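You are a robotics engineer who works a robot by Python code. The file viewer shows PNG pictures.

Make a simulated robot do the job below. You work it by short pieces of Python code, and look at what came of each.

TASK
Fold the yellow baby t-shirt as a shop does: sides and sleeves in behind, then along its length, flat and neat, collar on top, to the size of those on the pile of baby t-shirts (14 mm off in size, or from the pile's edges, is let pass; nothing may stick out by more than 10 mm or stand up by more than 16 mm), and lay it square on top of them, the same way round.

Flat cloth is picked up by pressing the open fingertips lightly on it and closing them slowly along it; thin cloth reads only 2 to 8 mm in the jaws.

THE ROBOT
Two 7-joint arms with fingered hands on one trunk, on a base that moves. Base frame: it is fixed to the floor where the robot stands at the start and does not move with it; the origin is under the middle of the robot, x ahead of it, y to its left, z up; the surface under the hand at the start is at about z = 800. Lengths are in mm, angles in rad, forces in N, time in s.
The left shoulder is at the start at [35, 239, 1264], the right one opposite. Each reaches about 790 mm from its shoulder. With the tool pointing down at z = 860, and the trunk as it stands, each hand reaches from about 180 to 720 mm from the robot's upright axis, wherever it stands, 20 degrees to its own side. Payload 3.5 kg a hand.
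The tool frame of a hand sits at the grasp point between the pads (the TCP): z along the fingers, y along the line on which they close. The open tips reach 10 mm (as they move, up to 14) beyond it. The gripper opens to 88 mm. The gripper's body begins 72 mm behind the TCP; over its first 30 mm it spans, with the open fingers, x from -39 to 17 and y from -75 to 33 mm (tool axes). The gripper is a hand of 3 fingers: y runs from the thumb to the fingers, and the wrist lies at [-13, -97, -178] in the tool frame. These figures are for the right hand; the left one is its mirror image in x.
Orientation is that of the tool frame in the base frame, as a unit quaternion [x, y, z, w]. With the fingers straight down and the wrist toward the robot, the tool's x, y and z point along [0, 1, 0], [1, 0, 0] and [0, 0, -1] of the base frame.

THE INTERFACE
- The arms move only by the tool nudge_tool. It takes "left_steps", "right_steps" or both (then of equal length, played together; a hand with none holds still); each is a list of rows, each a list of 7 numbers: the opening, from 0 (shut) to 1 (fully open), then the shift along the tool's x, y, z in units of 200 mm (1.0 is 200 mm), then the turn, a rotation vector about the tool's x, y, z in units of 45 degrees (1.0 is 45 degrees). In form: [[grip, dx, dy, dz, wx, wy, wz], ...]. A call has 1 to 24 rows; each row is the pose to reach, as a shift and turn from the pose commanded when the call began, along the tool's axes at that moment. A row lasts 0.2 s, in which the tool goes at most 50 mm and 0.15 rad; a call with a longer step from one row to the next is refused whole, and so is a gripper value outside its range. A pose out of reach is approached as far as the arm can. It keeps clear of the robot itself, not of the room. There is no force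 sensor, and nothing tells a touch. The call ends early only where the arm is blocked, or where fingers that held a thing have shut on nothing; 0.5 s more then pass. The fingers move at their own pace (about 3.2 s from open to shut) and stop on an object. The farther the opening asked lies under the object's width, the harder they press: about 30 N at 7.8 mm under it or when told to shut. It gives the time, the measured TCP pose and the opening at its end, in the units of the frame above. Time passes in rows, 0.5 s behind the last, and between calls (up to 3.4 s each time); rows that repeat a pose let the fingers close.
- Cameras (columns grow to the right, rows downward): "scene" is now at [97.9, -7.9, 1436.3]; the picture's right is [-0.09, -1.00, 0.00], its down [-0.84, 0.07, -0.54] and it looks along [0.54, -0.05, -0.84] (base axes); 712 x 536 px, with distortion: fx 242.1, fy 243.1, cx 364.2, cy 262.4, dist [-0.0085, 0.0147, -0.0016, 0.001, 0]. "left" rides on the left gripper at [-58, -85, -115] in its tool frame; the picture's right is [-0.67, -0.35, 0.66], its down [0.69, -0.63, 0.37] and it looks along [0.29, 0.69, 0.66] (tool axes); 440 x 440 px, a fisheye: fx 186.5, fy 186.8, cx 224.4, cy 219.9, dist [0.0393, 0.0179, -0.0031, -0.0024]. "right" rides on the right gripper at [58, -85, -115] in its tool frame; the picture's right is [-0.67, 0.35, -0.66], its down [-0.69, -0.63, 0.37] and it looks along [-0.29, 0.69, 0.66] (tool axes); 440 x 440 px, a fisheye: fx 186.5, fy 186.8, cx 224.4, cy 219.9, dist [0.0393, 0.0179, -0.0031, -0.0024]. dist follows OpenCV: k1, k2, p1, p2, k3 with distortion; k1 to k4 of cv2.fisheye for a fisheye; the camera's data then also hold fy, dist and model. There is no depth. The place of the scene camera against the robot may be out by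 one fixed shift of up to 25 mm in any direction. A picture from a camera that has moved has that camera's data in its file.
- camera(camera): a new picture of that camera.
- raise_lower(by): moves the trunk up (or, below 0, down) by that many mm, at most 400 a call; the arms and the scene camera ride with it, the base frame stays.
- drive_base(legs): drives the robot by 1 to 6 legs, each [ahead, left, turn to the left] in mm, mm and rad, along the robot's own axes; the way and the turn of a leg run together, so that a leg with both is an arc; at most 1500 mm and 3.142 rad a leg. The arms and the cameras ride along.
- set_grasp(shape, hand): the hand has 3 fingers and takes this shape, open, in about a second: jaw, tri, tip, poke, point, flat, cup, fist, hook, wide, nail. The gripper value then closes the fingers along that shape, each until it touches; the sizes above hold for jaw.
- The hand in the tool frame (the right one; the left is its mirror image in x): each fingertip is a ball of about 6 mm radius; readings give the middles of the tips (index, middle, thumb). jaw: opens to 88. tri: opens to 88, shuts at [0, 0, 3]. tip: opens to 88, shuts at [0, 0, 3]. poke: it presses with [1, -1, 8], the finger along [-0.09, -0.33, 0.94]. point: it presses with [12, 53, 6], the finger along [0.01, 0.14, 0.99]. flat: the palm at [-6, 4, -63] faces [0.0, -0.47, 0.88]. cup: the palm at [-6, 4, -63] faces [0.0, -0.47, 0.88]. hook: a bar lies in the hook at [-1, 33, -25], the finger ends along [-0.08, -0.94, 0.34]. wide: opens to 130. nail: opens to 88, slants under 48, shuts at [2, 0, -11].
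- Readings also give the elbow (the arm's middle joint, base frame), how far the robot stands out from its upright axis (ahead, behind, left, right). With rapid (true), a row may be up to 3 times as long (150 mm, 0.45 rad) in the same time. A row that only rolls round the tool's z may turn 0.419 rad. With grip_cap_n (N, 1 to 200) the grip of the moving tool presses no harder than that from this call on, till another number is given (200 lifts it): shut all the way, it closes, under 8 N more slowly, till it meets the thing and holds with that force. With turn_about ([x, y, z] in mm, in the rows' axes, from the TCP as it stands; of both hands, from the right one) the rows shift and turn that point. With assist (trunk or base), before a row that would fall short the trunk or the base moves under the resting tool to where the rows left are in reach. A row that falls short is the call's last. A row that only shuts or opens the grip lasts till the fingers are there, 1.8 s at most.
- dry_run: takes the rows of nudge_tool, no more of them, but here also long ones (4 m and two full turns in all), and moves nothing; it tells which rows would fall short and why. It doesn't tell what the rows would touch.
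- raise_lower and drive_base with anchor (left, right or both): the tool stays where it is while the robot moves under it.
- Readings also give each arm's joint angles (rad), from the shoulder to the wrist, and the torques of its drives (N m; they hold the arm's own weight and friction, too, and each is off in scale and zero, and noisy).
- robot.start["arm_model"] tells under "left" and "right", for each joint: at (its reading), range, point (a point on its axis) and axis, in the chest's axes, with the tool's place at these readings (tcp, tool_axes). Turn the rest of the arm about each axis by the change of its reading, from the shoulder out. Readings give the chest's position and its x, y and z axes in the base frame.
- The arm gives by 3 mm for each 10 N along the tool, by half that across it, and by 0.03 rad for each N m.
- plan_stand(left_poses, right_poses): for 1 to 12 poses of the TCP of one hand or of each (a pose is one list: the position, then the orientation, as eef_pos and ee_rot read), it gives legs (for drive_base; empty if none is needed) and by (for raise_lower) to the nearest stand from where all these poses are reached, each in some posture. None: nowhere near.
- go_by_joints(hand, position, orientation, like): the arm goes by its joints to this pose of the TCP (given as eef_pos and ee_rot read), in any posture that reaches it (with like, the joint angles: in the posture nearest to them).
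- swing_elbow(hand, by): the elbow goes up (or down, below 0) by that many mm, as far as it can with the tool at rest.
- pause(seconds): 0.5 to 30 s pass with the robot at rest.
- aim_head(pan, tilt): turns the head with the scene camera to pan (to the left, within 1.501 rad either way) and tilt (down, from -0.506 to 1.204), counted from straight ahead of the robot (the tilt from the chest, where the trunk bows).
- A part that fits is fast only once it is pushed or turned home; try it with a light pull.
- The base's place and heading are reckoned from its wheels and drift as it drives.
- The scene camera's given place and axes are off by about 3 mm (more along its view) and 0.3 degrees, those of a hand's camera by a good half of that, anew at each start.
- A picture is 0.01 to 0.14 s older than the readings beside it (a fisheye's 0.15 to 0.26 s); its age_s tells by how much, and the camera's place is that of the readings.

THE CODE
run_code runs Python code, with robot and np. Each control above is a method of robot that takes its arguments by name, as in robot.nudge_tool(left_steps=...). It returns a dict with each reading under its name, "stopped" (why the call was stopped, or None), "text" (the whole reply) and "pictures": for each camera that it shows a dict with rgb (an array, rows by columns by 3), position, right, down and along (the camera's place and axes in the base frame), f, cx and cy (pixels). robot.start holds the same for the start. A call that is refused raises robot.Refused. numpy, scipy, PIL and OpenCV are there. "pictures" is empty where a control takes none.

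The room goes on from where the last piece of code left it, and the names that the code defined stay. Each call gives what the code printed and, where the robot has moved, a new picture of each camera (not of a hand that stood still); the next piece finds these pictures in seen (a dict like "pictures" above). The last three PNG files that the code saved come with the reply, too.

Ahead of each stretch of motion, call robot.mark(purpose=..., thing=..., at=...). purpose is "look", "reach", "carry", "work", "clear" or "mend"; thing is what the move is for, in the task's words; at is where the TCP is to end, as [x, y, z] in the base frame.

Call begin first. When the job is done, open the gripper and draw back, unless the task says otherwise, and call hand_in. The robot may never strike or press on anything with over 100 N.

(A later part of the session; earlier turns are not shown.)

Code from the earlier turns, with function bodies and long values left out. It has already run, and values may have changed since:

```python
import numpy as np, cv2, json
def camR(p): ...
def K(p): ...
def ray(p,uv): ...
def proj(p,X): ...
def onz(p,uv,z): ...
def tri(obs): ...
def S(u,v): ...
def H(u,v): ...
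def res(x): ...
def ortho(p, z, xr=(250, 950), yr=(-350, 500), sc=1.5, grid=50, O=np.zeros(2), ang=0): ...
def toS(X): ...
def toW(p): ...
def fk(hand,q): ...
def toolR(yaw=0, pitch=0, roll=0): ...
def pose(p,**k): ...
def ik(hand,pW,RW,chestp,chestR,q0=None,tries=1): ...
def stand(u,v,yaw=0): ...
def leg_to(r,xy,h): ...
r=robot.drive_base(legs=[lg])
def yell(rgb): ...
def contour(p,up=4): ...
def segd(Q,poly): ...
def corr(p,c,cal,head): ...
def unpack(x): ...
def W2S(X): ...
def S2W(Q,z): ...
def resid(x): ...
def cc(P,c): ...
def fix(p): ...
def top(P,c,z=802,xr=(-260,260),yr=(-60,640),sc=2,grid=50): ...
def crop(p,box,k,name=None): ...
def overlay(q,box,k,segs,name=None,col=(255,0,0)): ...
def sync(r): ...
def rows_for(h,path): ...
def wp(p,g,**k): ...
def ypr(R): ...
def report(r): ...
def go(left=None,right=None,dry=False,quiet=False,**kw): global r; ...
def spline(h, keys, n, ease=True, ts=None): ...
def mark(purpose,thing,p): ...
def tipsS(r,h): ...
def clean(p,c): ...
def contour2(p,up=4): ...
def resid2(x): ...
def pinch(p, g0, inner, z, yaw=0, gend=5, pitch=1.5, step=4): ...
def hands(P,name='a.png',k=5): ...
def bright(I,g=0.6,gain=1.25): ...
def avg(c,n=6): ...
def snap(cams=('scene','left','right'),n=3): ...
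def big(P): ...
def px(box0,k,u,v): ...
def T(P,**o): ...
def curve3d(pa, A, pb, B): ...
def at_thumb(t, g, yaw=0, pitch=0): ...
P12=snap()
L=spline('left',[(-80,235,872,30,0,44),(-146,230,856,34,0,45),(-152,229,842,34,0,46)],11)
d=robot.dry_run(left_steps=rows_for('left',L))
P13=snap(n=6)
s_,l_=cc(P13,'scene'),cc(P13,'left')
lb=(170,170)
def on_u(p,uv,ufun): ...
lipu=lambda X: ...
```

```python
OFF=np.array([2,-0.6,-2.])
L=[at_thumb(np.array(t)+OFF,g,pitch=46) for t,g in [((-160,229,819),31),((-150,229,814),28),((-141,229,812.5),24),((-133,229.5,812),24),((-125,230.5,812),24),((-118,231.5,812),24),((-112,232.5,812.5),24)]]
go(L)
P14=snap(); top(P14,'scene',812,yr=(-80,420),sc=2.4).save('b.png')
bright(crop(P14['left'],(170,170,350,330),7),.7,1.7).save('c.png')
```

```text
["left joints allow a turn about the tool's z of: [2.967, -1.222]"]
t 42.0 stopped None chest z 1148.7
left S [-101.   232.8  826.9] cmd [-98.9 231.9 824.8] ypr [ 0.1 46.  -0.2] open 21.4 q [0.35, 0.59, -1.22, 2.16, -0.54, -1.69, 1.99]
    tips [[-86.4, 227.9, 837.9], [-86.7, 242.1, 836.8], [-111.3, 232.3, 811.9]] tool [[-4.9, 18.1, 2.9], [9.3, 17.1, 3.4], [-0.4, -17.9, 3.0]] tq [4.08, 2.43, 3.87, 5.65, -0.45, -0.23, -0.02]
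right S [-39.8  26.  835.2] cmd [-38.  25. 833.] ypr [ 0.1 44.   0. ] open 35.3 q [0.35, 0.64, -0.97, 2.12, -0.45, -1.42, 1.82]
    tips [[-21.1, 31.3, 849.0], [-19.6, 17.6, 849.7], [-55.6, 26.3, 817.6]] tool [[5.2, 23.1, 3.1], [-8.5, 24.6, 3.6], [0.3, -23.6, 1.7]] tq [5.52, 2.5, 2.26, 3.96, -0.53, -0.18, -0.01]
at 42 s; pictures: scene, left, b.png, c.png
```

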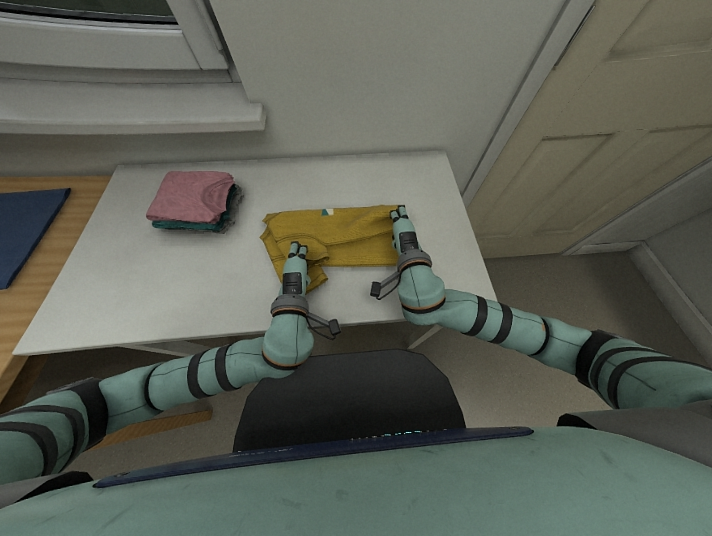

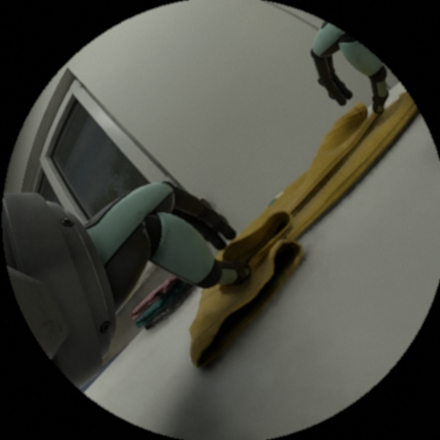

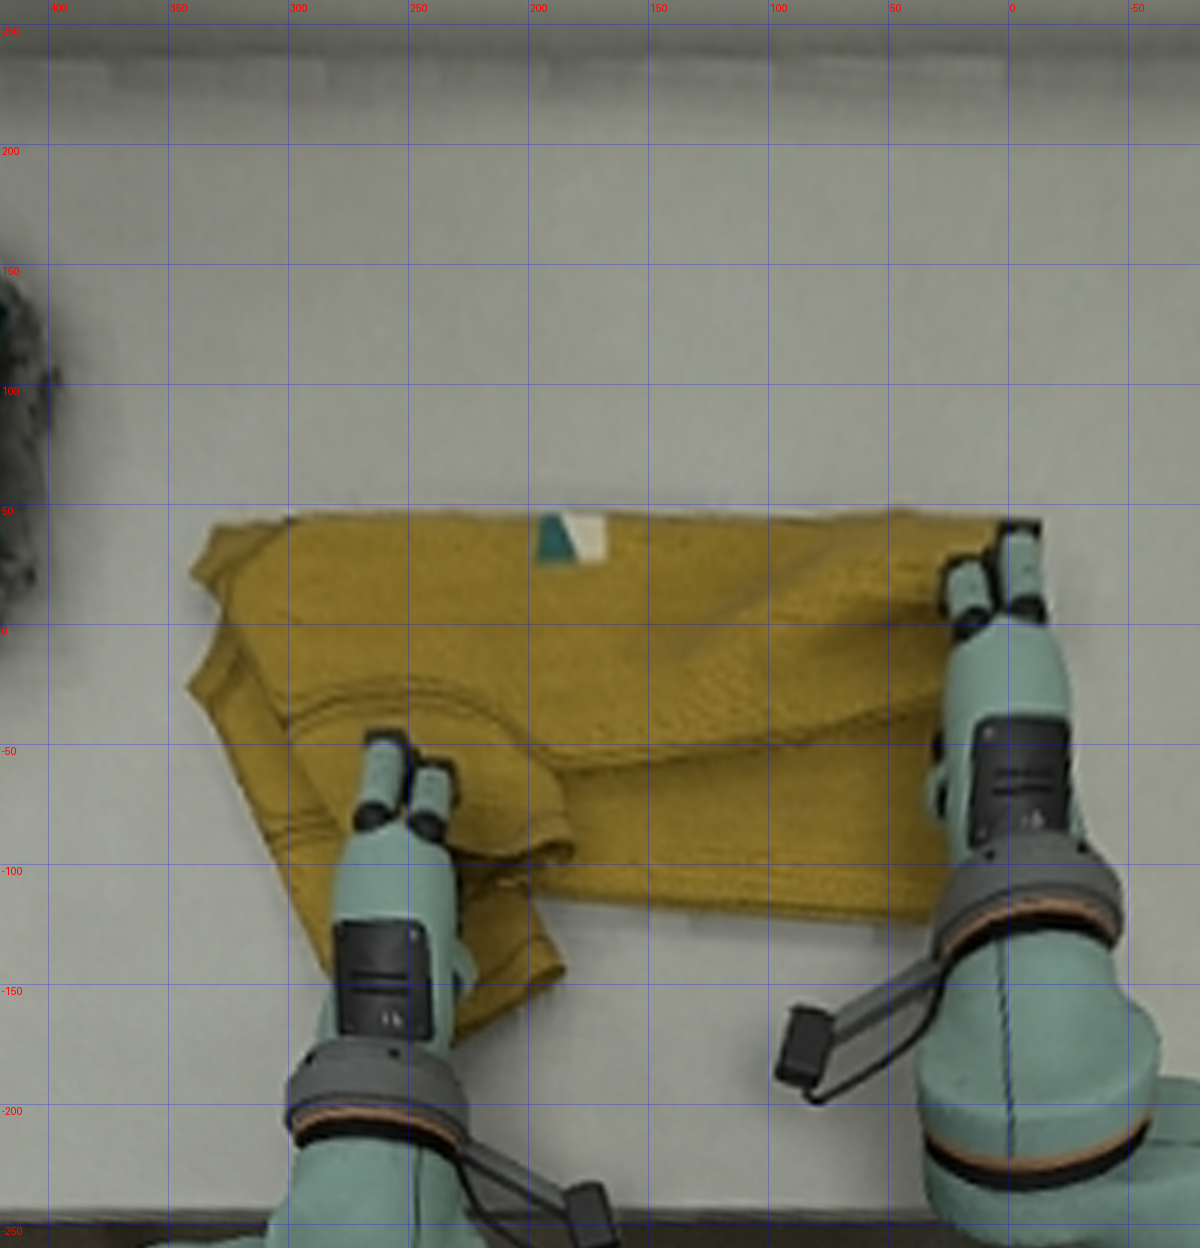

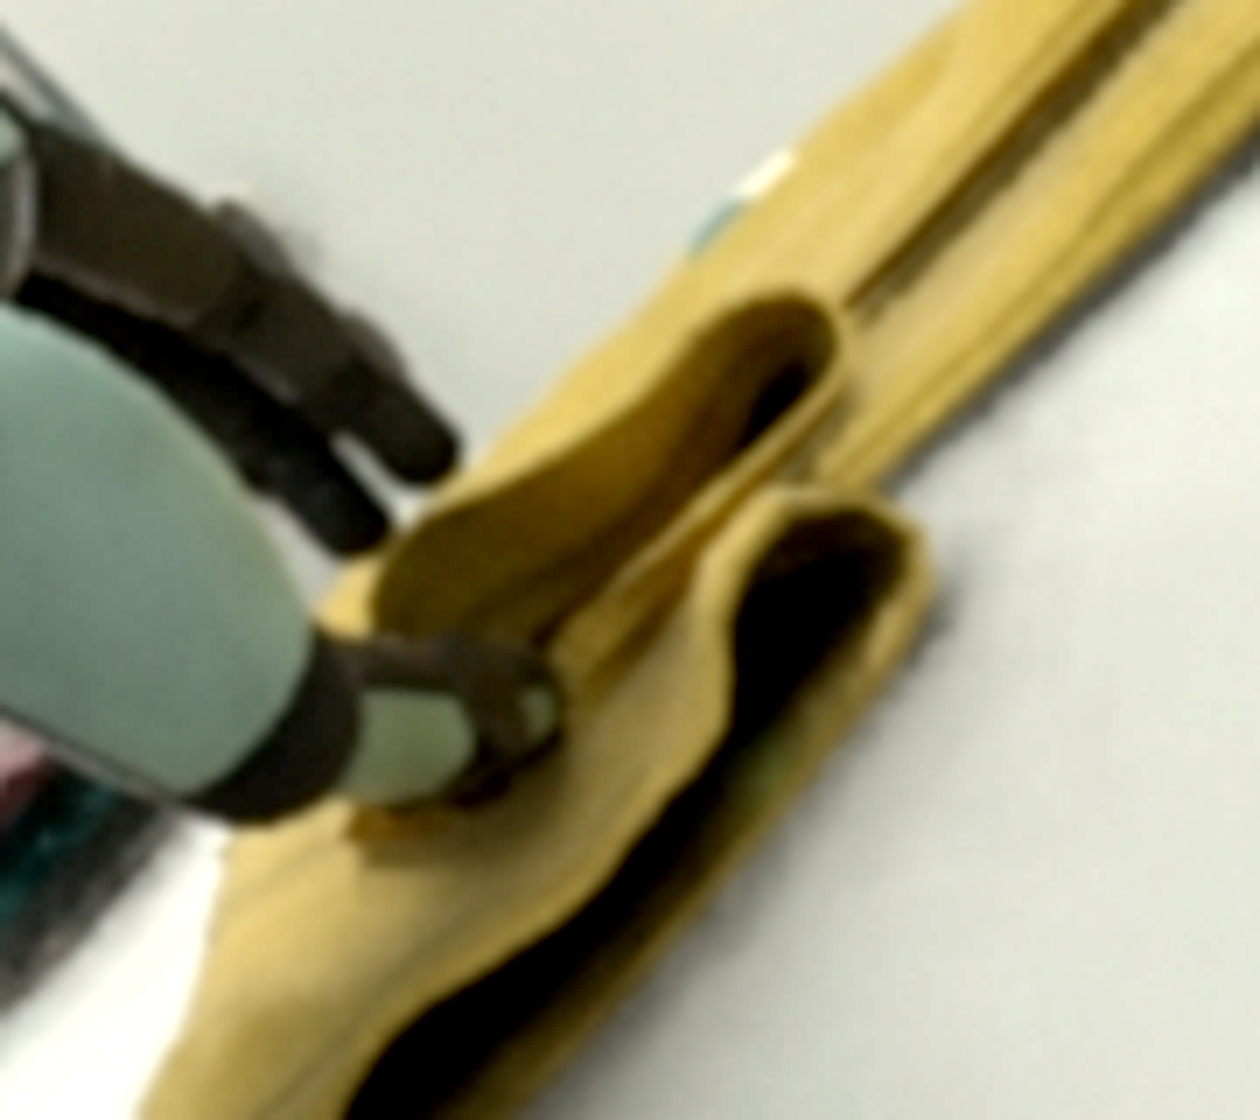

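```python
L=[wp([-96.5,232.5,824.5],18,pitch=46),wp([-94.5,233,823.5],13,pitch=46)]+[wp([-94,233,823],0,pitch=46)]*4
go(L,grip_cap_n=12)
P15=snap(('left',)); bright(crop(P15['left'],(170,170,350,330),7),.7,1.7).save('c.png')
```

```text
["left joints allow a turn about the tool's z of: [2.967, -1.222]"]
t 44.8 stopped None chest z 1148.7
left S [-96.2 233.9 824.6] cmd [-94. 233. 823.] ypr [ 0.1 46.  -0.2] open 0.0 q [0.36, 0.6, -1.21, 2.14, -0.53, -1.67, 1.99]
    tips [[-92.8, 231.4, 823.1], [-93.8, 241.3, 821.4], [-99.8, 235.4, 815.2]] tool [[-2.5, 1.3, 3.5], [7.4, -0.6, 3.9], [1.5, -9.3, 3.9]] tq [4.54, 2.37, 3.68, 5.59, -0.45, -0.16, -0.01]
right S [-39.8  26.  835.2] cmd [-38.  25. 833.] ypr [ 0.1 44.   0. ] open 35.3 q [0.35, 0.64, -0.97, 2.12, -0.45, -1.42, 1.82]
    tips [[-21.1, 31.3, 849.0], [-19.6, 17.6, 849.7], [-55.6, 26.3, 817.6]] tool [[5.2, 23.1, 3.1], [-8.5, 24.6, 3.6], [0.3, -23.6, 1.7]] tq [5.6, 2.19, 2.28, 4.07, -0.51, -0.17, 0.01]
at 45 s; pictures: scene, left, c.png
```

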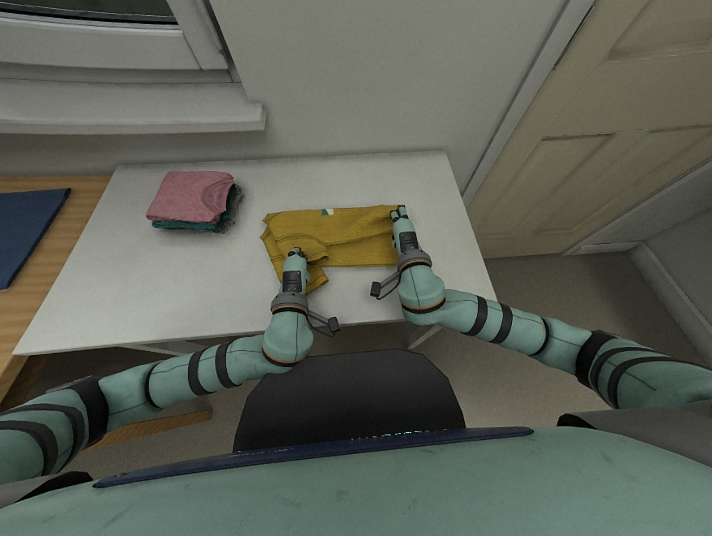

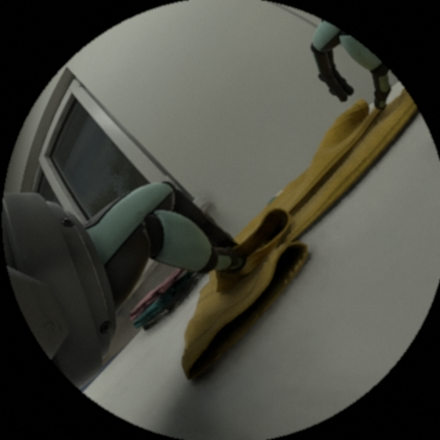

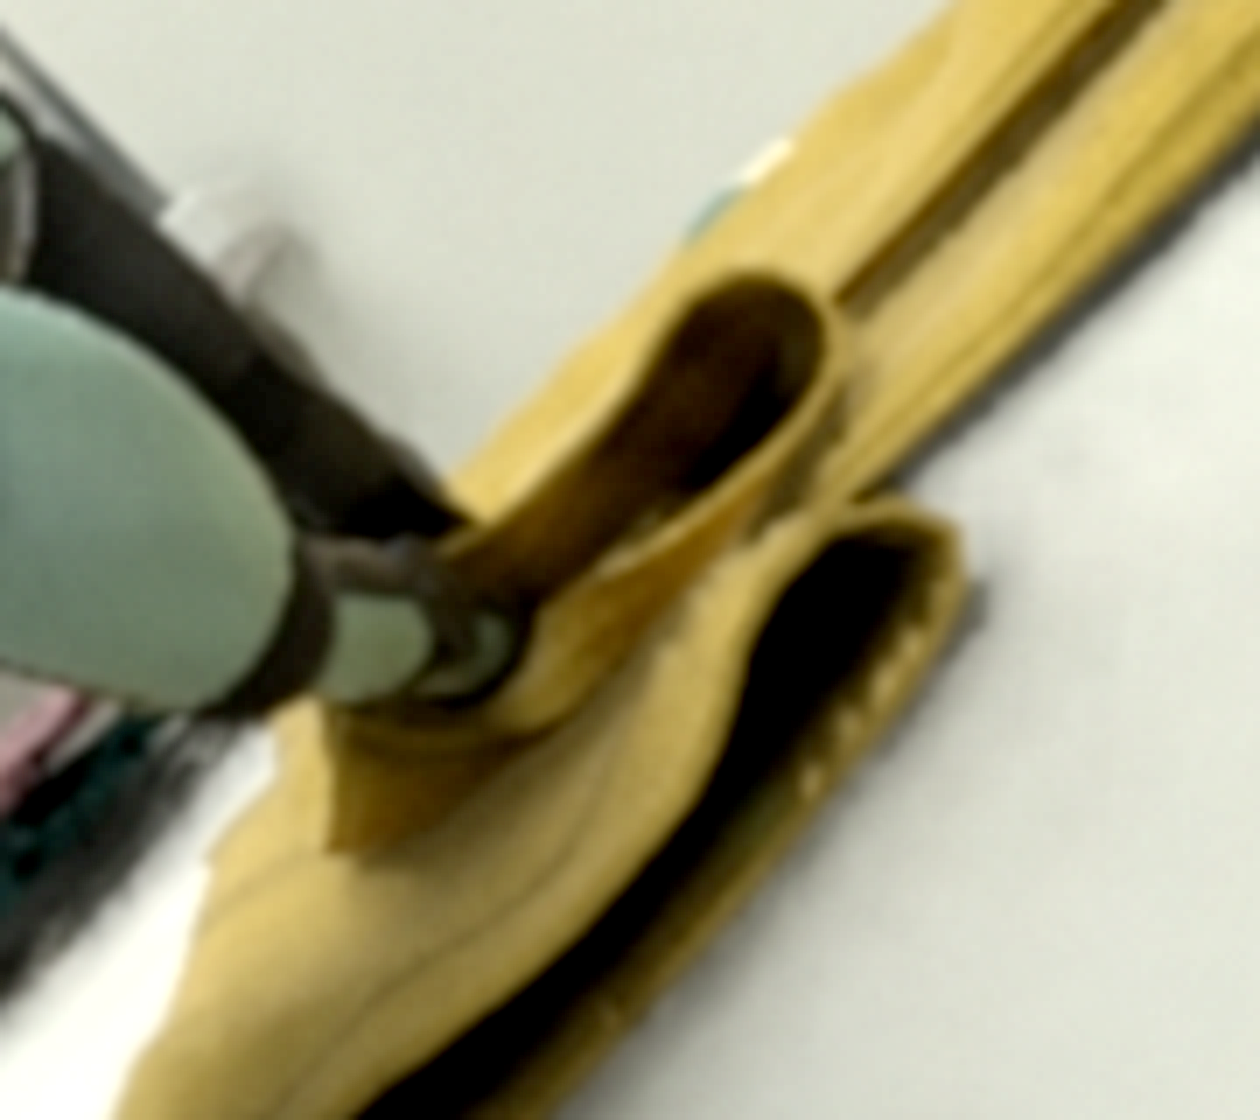

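```python
go(spline('left',[(-85,234,845,0,0,45),(-52,236,872,0,0,44)],7))
P16=snap(); big(P16); top(P16,'scene',812,yr=(-80,420),sc=2.4).save('b.png')
```

```text
["left joints allow a turn about the tool's z of: [2.618, -1.047]"]
t 46.7 stopped None chest z 1149.2
left S [-54.  236.5 873.8] cmd [-52. 236. 872.] ypr [-0.1 43.8 -0. ] open 0.0 q [0.46, 0.6, -1.07, 2.23, -0.3, -1.68, 1.83]
    tips [[-50.6, 234.0, 872.2], [-51.7, 243.9, 870.6], [-58.0, 238.0, 864.5]] tool [[-2.5, 1.3, 3.5], [7.4, -0.6, 3.9], [1.5, -9.3, 3.9]] tq [5.57, 1.91, 4.68, 5.5, -0.42, -0.14, -0.01]
right S [-39.8  26.  835.2] cmd [-38.  25. 833.] ypr [ 0.1 44.   0. ] open 35.3 q [0.35, 0.64, -0.97, 2.12, -0.45, -1.42, 1.82]
    tips [[-21.1, 31.3, 849.0], [-19.6, 17.6, 849.7], [-55.6, 26.3, 817.6]] tool [[5.2, 23.1, 3.1], [-8.5, 24.6, 3.6], [0.3, -23.6, 1.7]] tq [5.58, 2.43, 2.16, 3.98, -0.54, -0.16, 0.02]
at 47 s; pictures: scene, left, a.png, b.png
```

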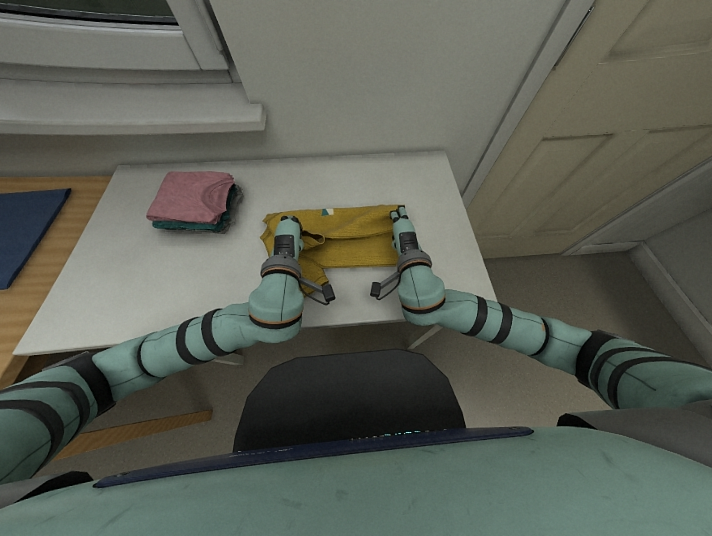

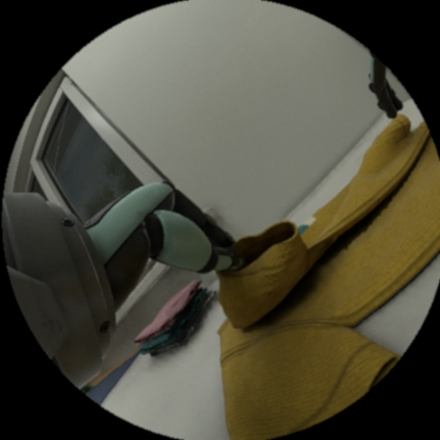

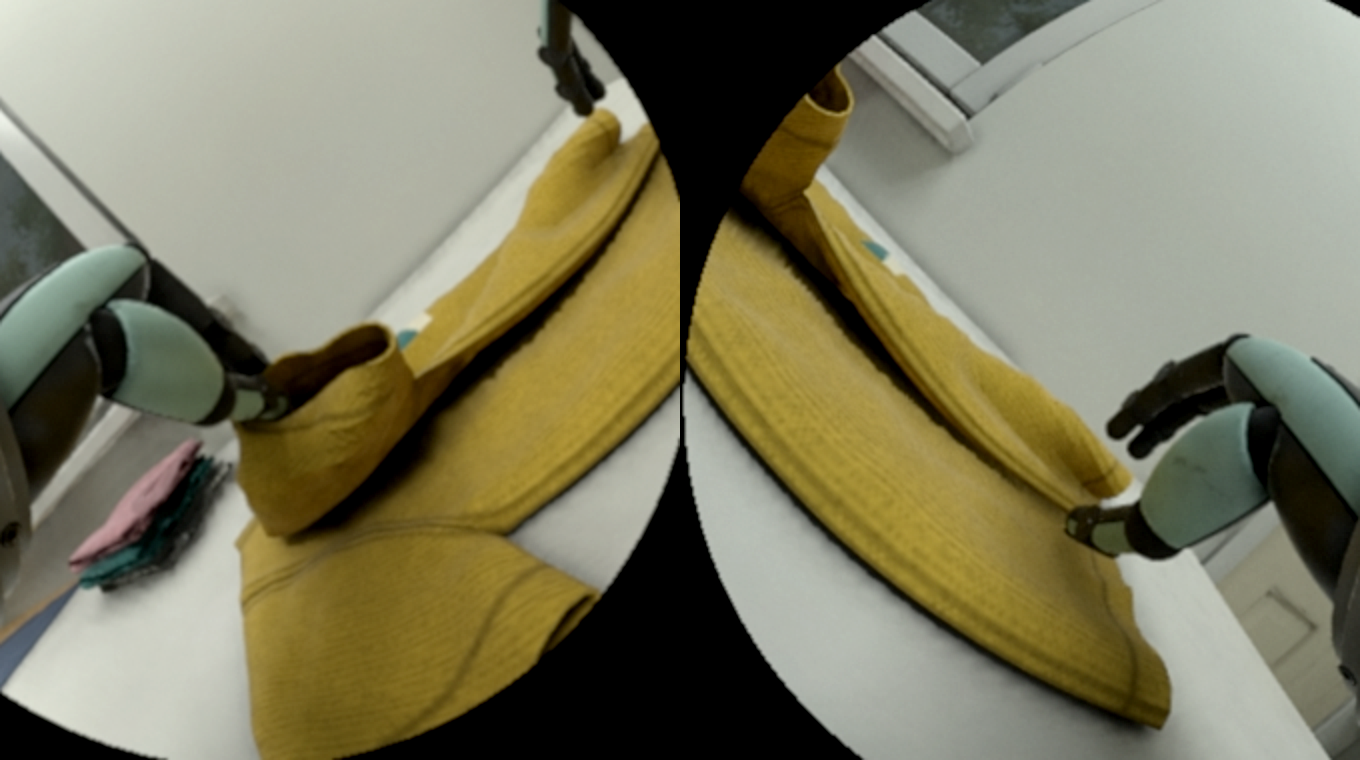

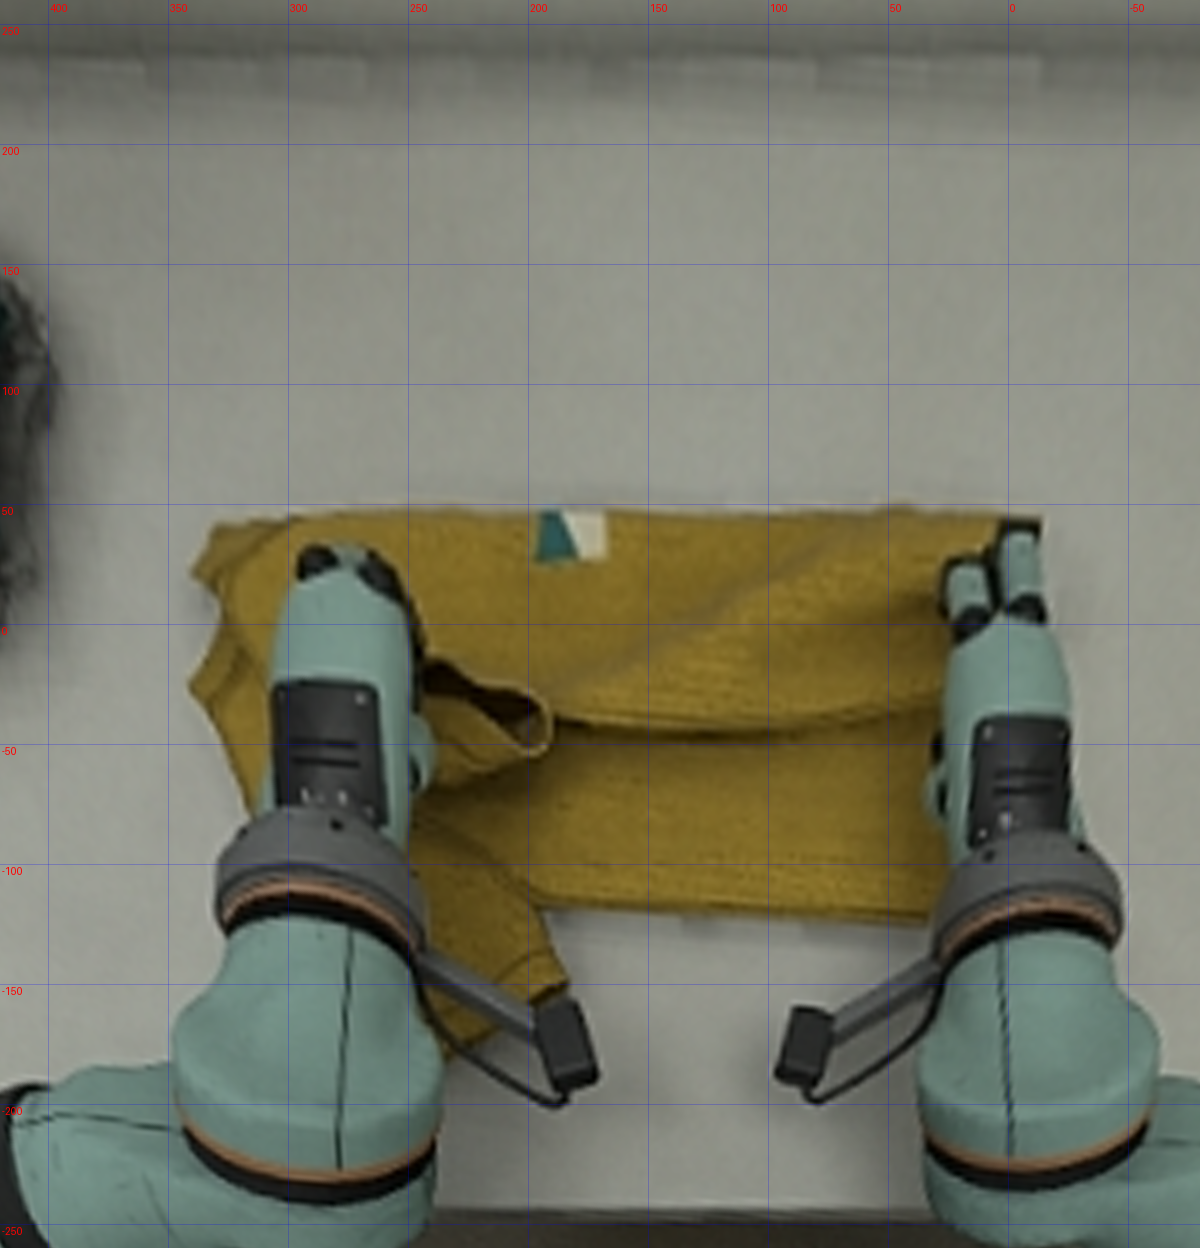

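```python
go(spline('left',[(-35,236,915,0,0,36),(10,237,930,0,0,28),(58,238,912,0,0,24)],11))
P17=snap(); big(P17); top(P17,'scene',812,yr=(-80,420),sc=2.4).save('b.png')
```

```text
["left joints allow a turn about the tool's z of: [5.411, -1.047]"]
t 49.3 stopped None chest z 1149.0
left S [ 56.1 238.6 914.2] cmd [ 58. 238. 912.] ypr [ 0.2 24.  -0.1] open 0.0 q [0.74, 0.49, -0.68, 2.0, 0.45, -1.74, 1.51]
    tips [[58.7, 236.1, 911.5], [57.1, 246.0, 910.4], [50.5, 239.6, 907.3]] tool [[-2.5, 1.3, 3.5], [7.4, -0.6, 3.9], [1.0, -7.9, 4.0]] tq [9.66, 3.21, 5.57, 4.62, -0.3, 0.12, -0.01]
right S [-39.8  25.9 835.2] cmd [-38.  25. 833.] ypr [ 0.1 44.   0. ] open 35.3 q [0.34, 0.64, -0.97, 2.13, -0.45, -1.42, 1.82]
    tips [[-21.0, 31.1, 849.0], [-19.6, 17.4, 849.7], [-55.6, 26.2, 817.6]] tool [[5.2, 23.1, 3.1], [-8.5, 24.6, 3.6], [0.3, -23.6, 1.7]] tq [5.75, 2.46, 2.16, 3.99, -0.53, -0.14, 0.01]
at 49 s; pictures: scene, left, a.png, b.png
```

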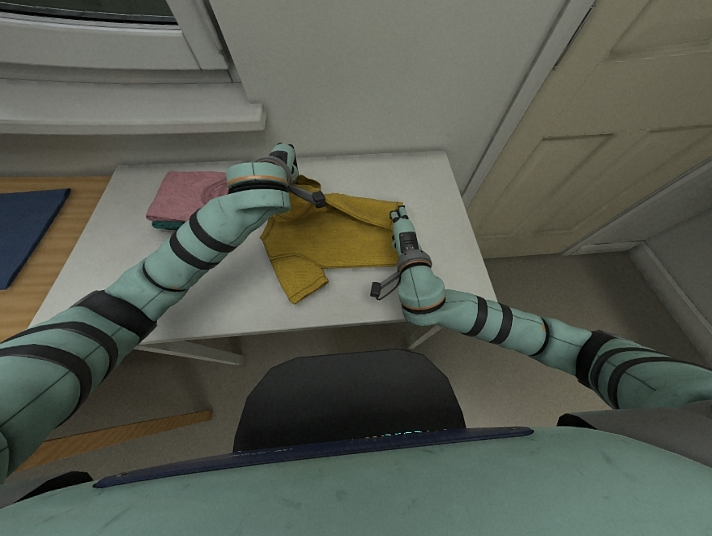

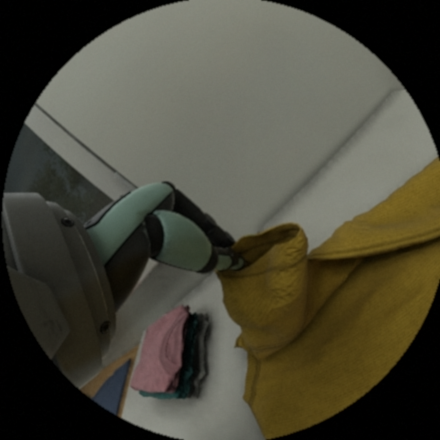

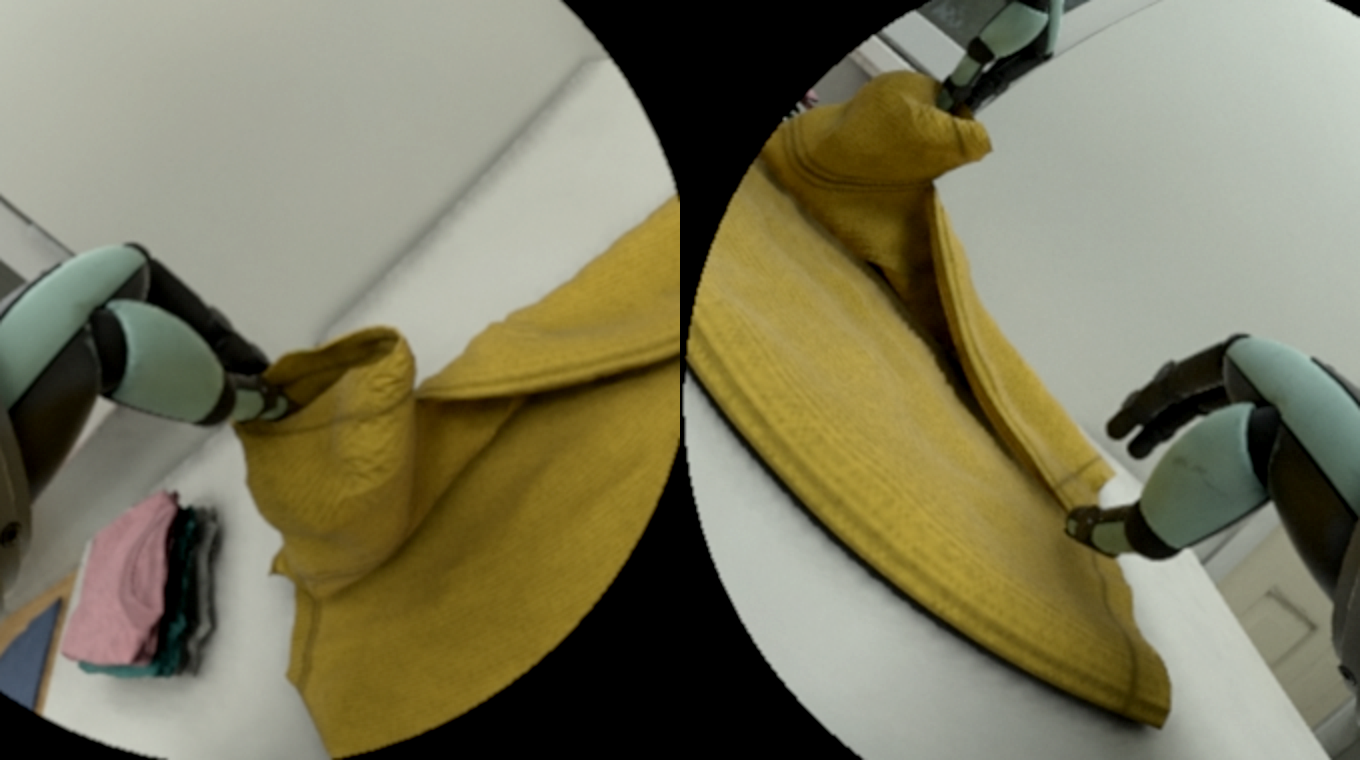

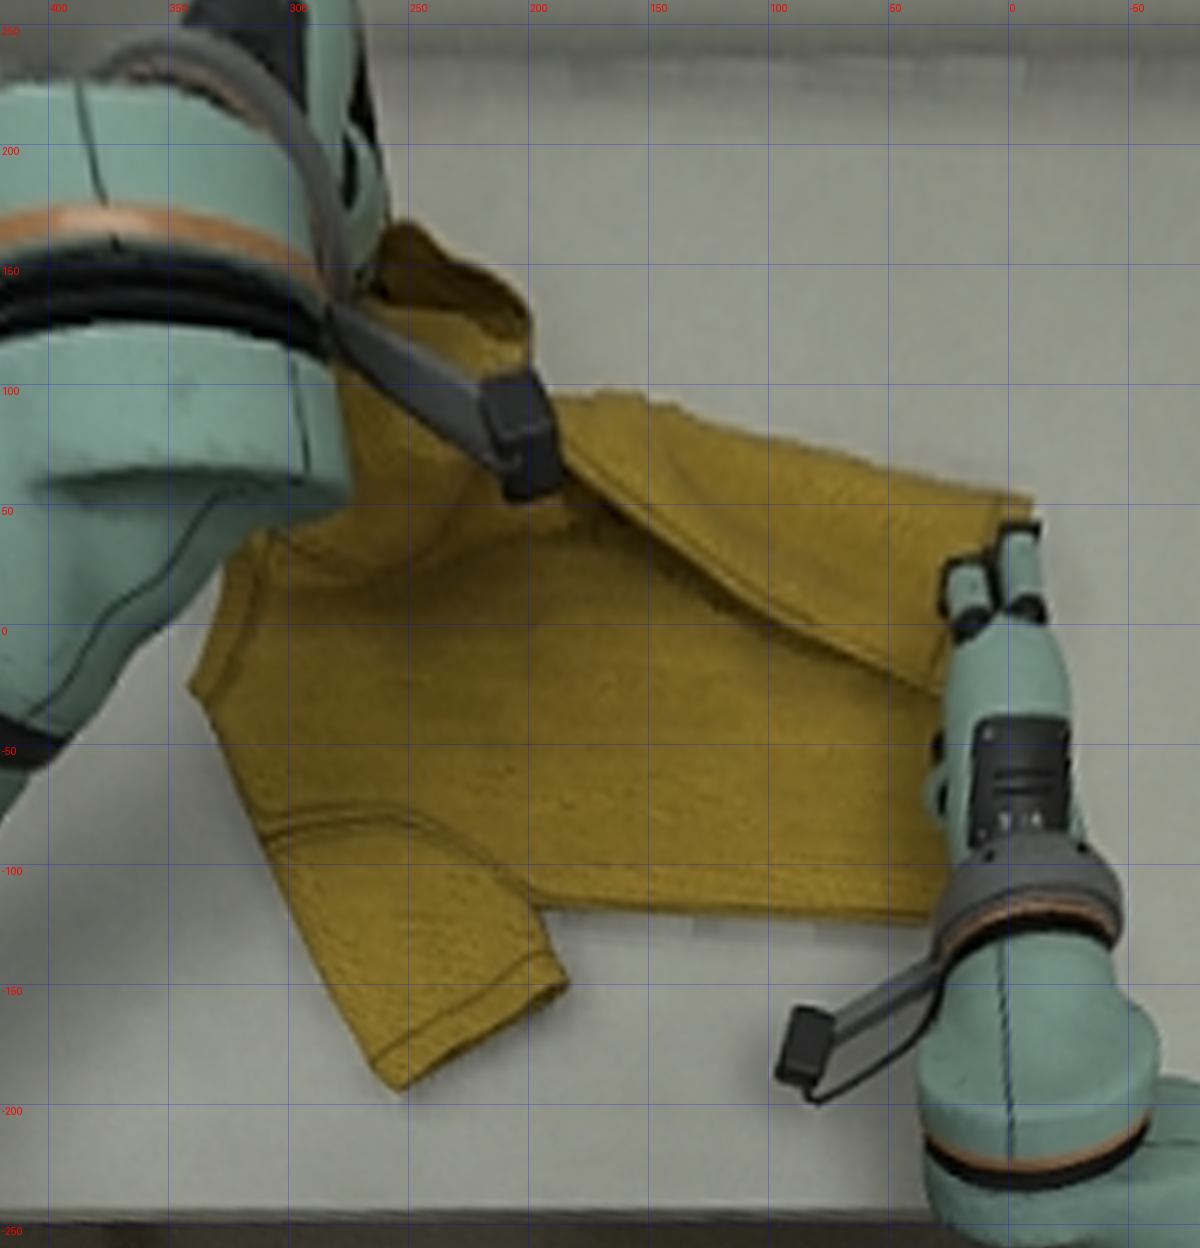

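```python
go(spline('left',[(75,238,938,0,0,16),(118,239,925,0,0,8)],8))
P18=snap(); big(P18); top(P18,'scene',812,yr=(-80,420),sc=2.4).save('b.png')
```

```text
["left joints allow a turn about the tool's z of: [2.269, -1.745]"]
t 51.4 stopped None chest z 1148.4
left S [115.7 240.1 926.7] cmd [118. 239. 925.] ypr [0.1 8.  0.1] open 0.0 q [0.96, 0.41, -0.53, 1.65, 0.83, -1.84, 1.36]
    tips [[117.5, 237.6, 923.4], [115.6, 247.5, 922.8], [107.7, 241.7, 921.2]] tool [[-2.5, 1.3, 3.5], [7.4, -0.6, 3.9], [1.6, -8.7, 4.3]] tq [13.24, 2.89, 5.22, 4.16, -0.22, 0.22, 0.01]
right S [-39.8  25.8 835.3] cmd [-38.  25. 833.] ypr [ 0.1 44.   0. ] open 35.3 q [0.34, 0.64, -0.97, 2.13, -0.45, -1.42, 1.82]
    tips [[-21.1, 31.0, 849.1], [-19.6, 17.3, 849.8], [-55.6, 26.1, 817.7]] tool [[5.2, 23.1, 3.1], [-8.5, 24.6, 3.6], [0.3, -23.6, 1.7]] tq [5.52, 2.54, 2.38, 3.89, -0.52, -0.16, 0.07]
at 51 s; pictures: scene, left, a.png, b.png
```

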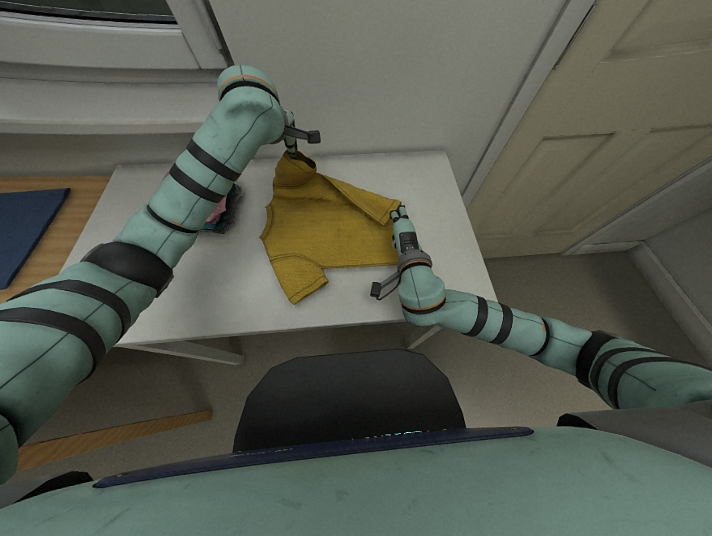

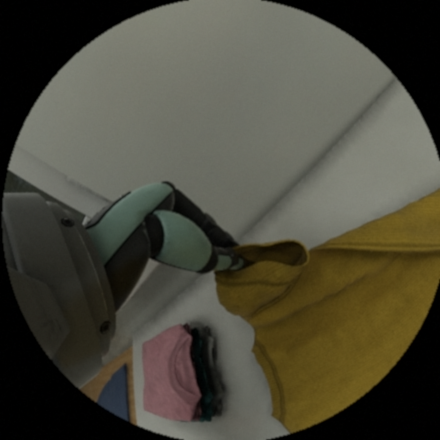

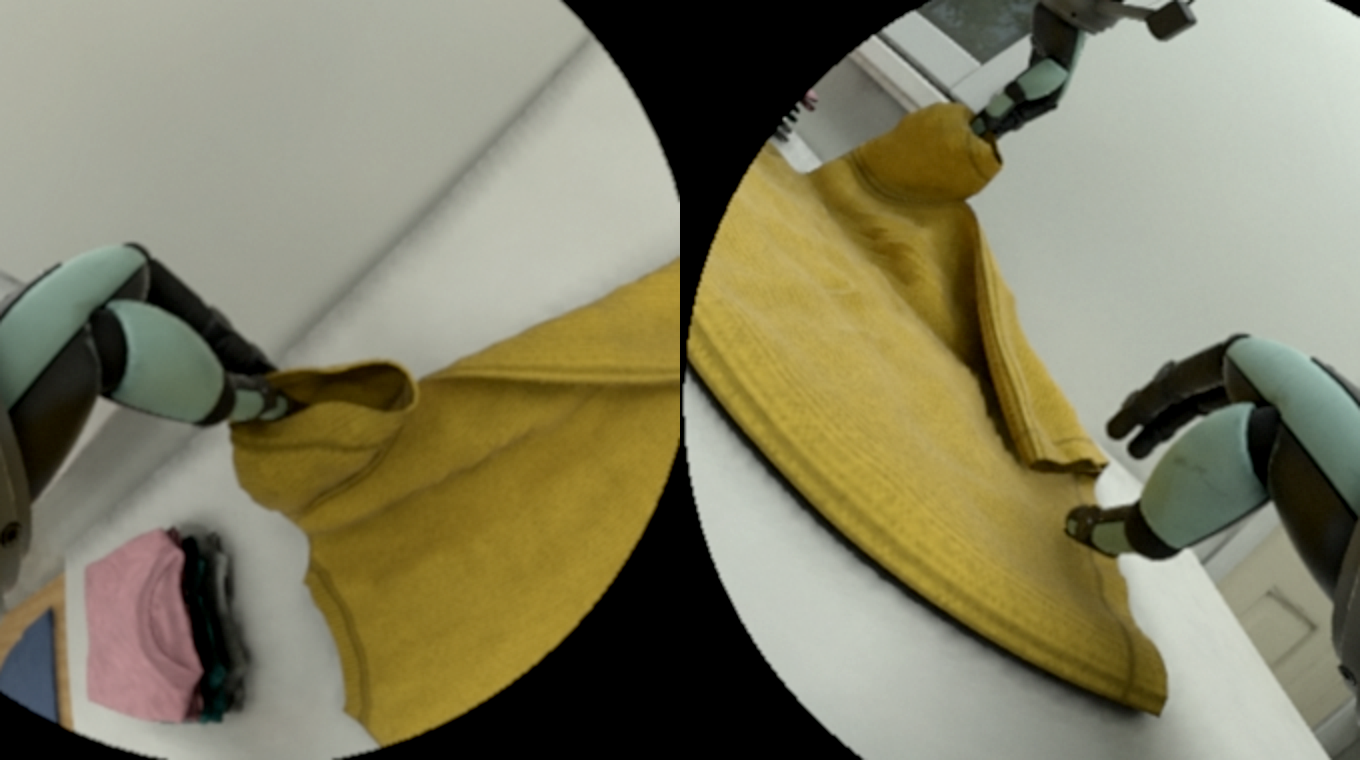

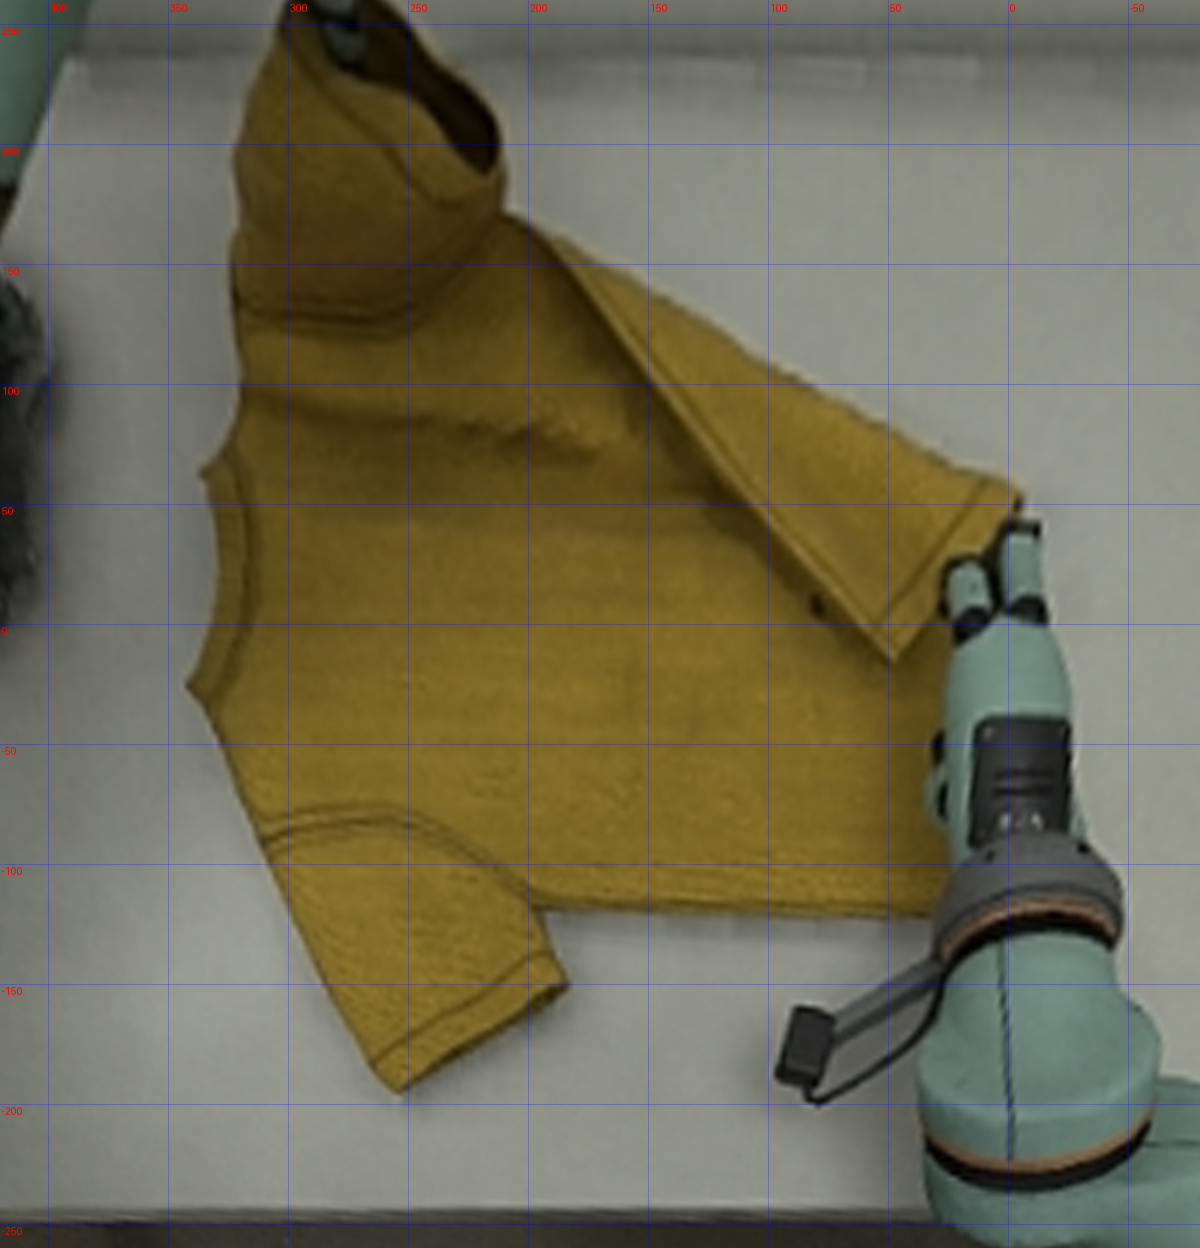

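```python
P18=snap(n=6); s_,l_,r_=[cc(P18,c) for c in ('scene','left','right')]
bright(crop(P18['right'],(120,130,240,290),8),.8,1.8).save('a.png')
bright(crop(P18['scene'],(310,160,420,250),11),.9,1.6).save('b.png')
```

```text
at 51 s; pictures: a.png, b.png
```

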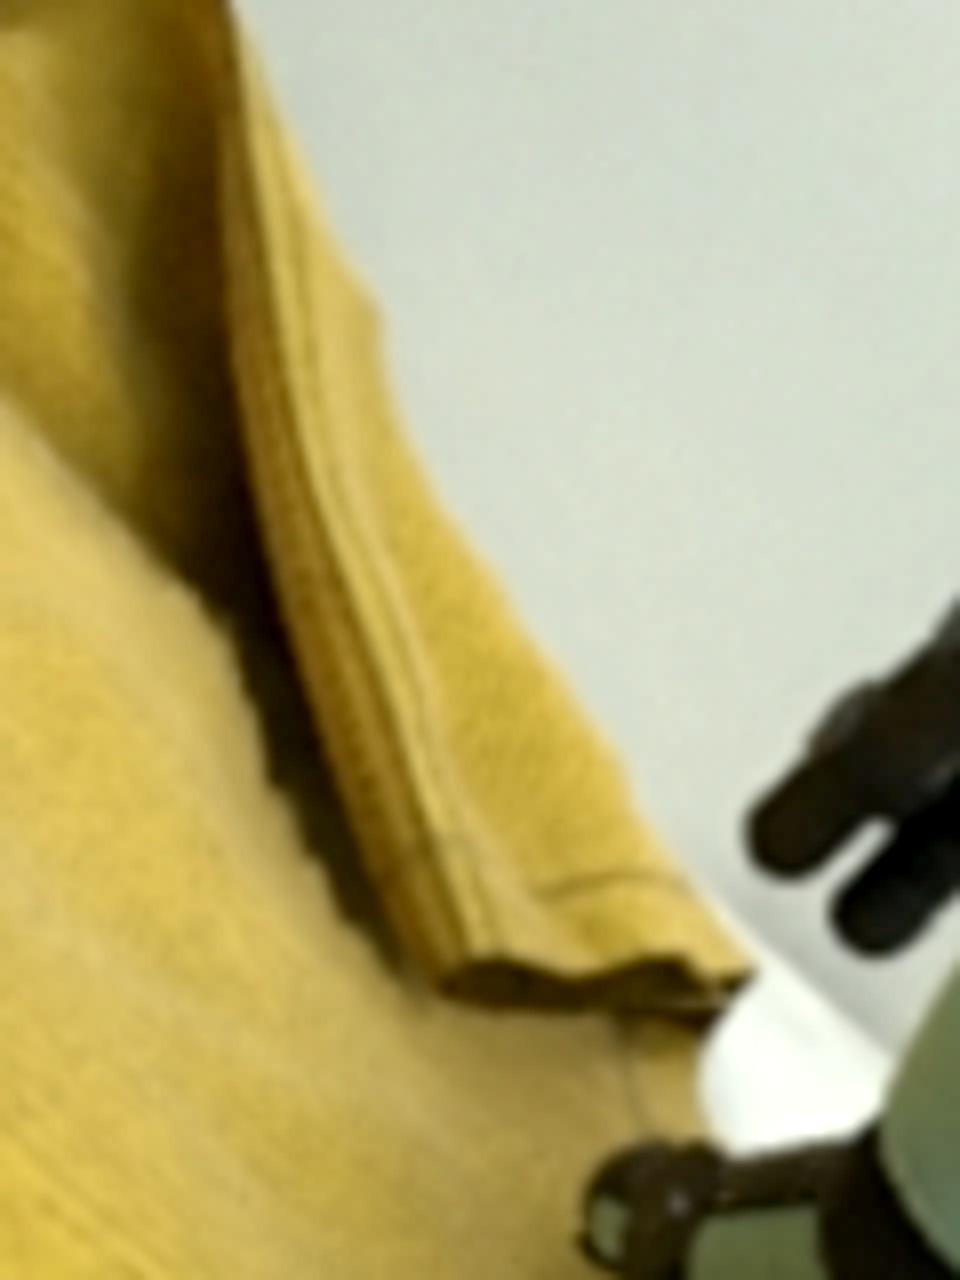

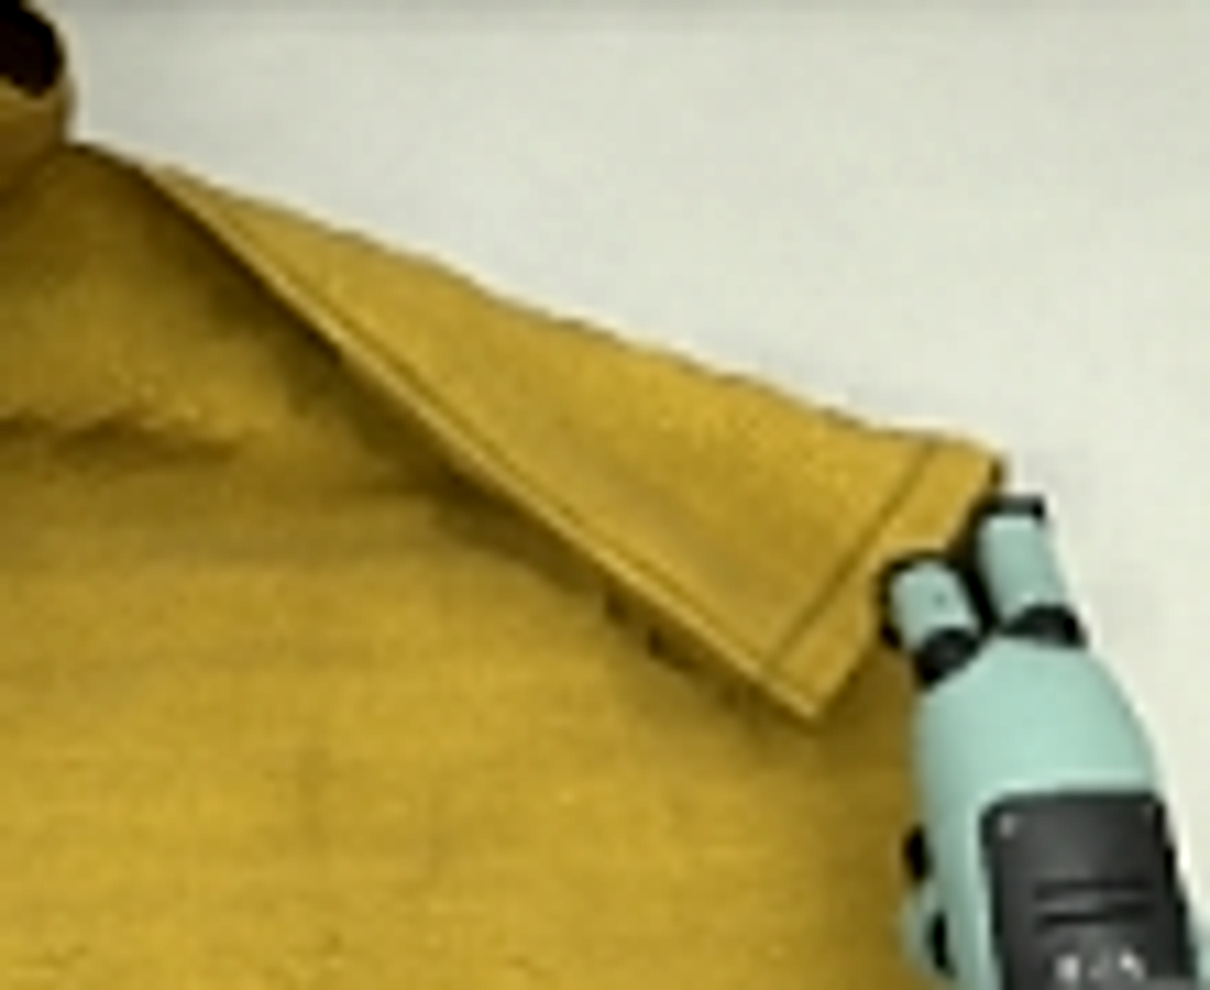

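```python
sb,rb=(310,160),(120,130)
print('corner',T(P18,scene=px(sb,11,815,715),right=px(rb,8,455,965)))
print('hem fold',T(P18,scene=px(sb,11,1000,460),right=px(rb,8,752,972)))
print('edge\n',curve3d(s_,[px(sb,11,*p) for p in [(765,675),(690,620),(600,562),(500,490),(400,405),(300,310)]],r_,[px(rb,8,*p) for p in [(455,965),(420,830),(360,640),(300,450),(262,250),(235,20)]]))
```

```text
corner (array([-10.3,  46.3, 807.2]), [array([-0.3, -0. ]), array([0.6, 0.5])])
hem fold (array([ 45.7,  -2.2, 822. ]), [array([-0.2, -0. ]), array([0.2, 0.2])])
edge
 [[ -2.4  56.2 812.1   0. ]
 [  8.2  72.  819.6   0.1]
 [ 18.6  91.2 828.4   0.1]
 [ 31.8 112.2 838.3   0. ]
 [ 47.6 132.6 849.    0.1]
 [ 65.3 152.6 860.4   0.1]]
at 51 s; pictures: none, as the robot has not moved
```

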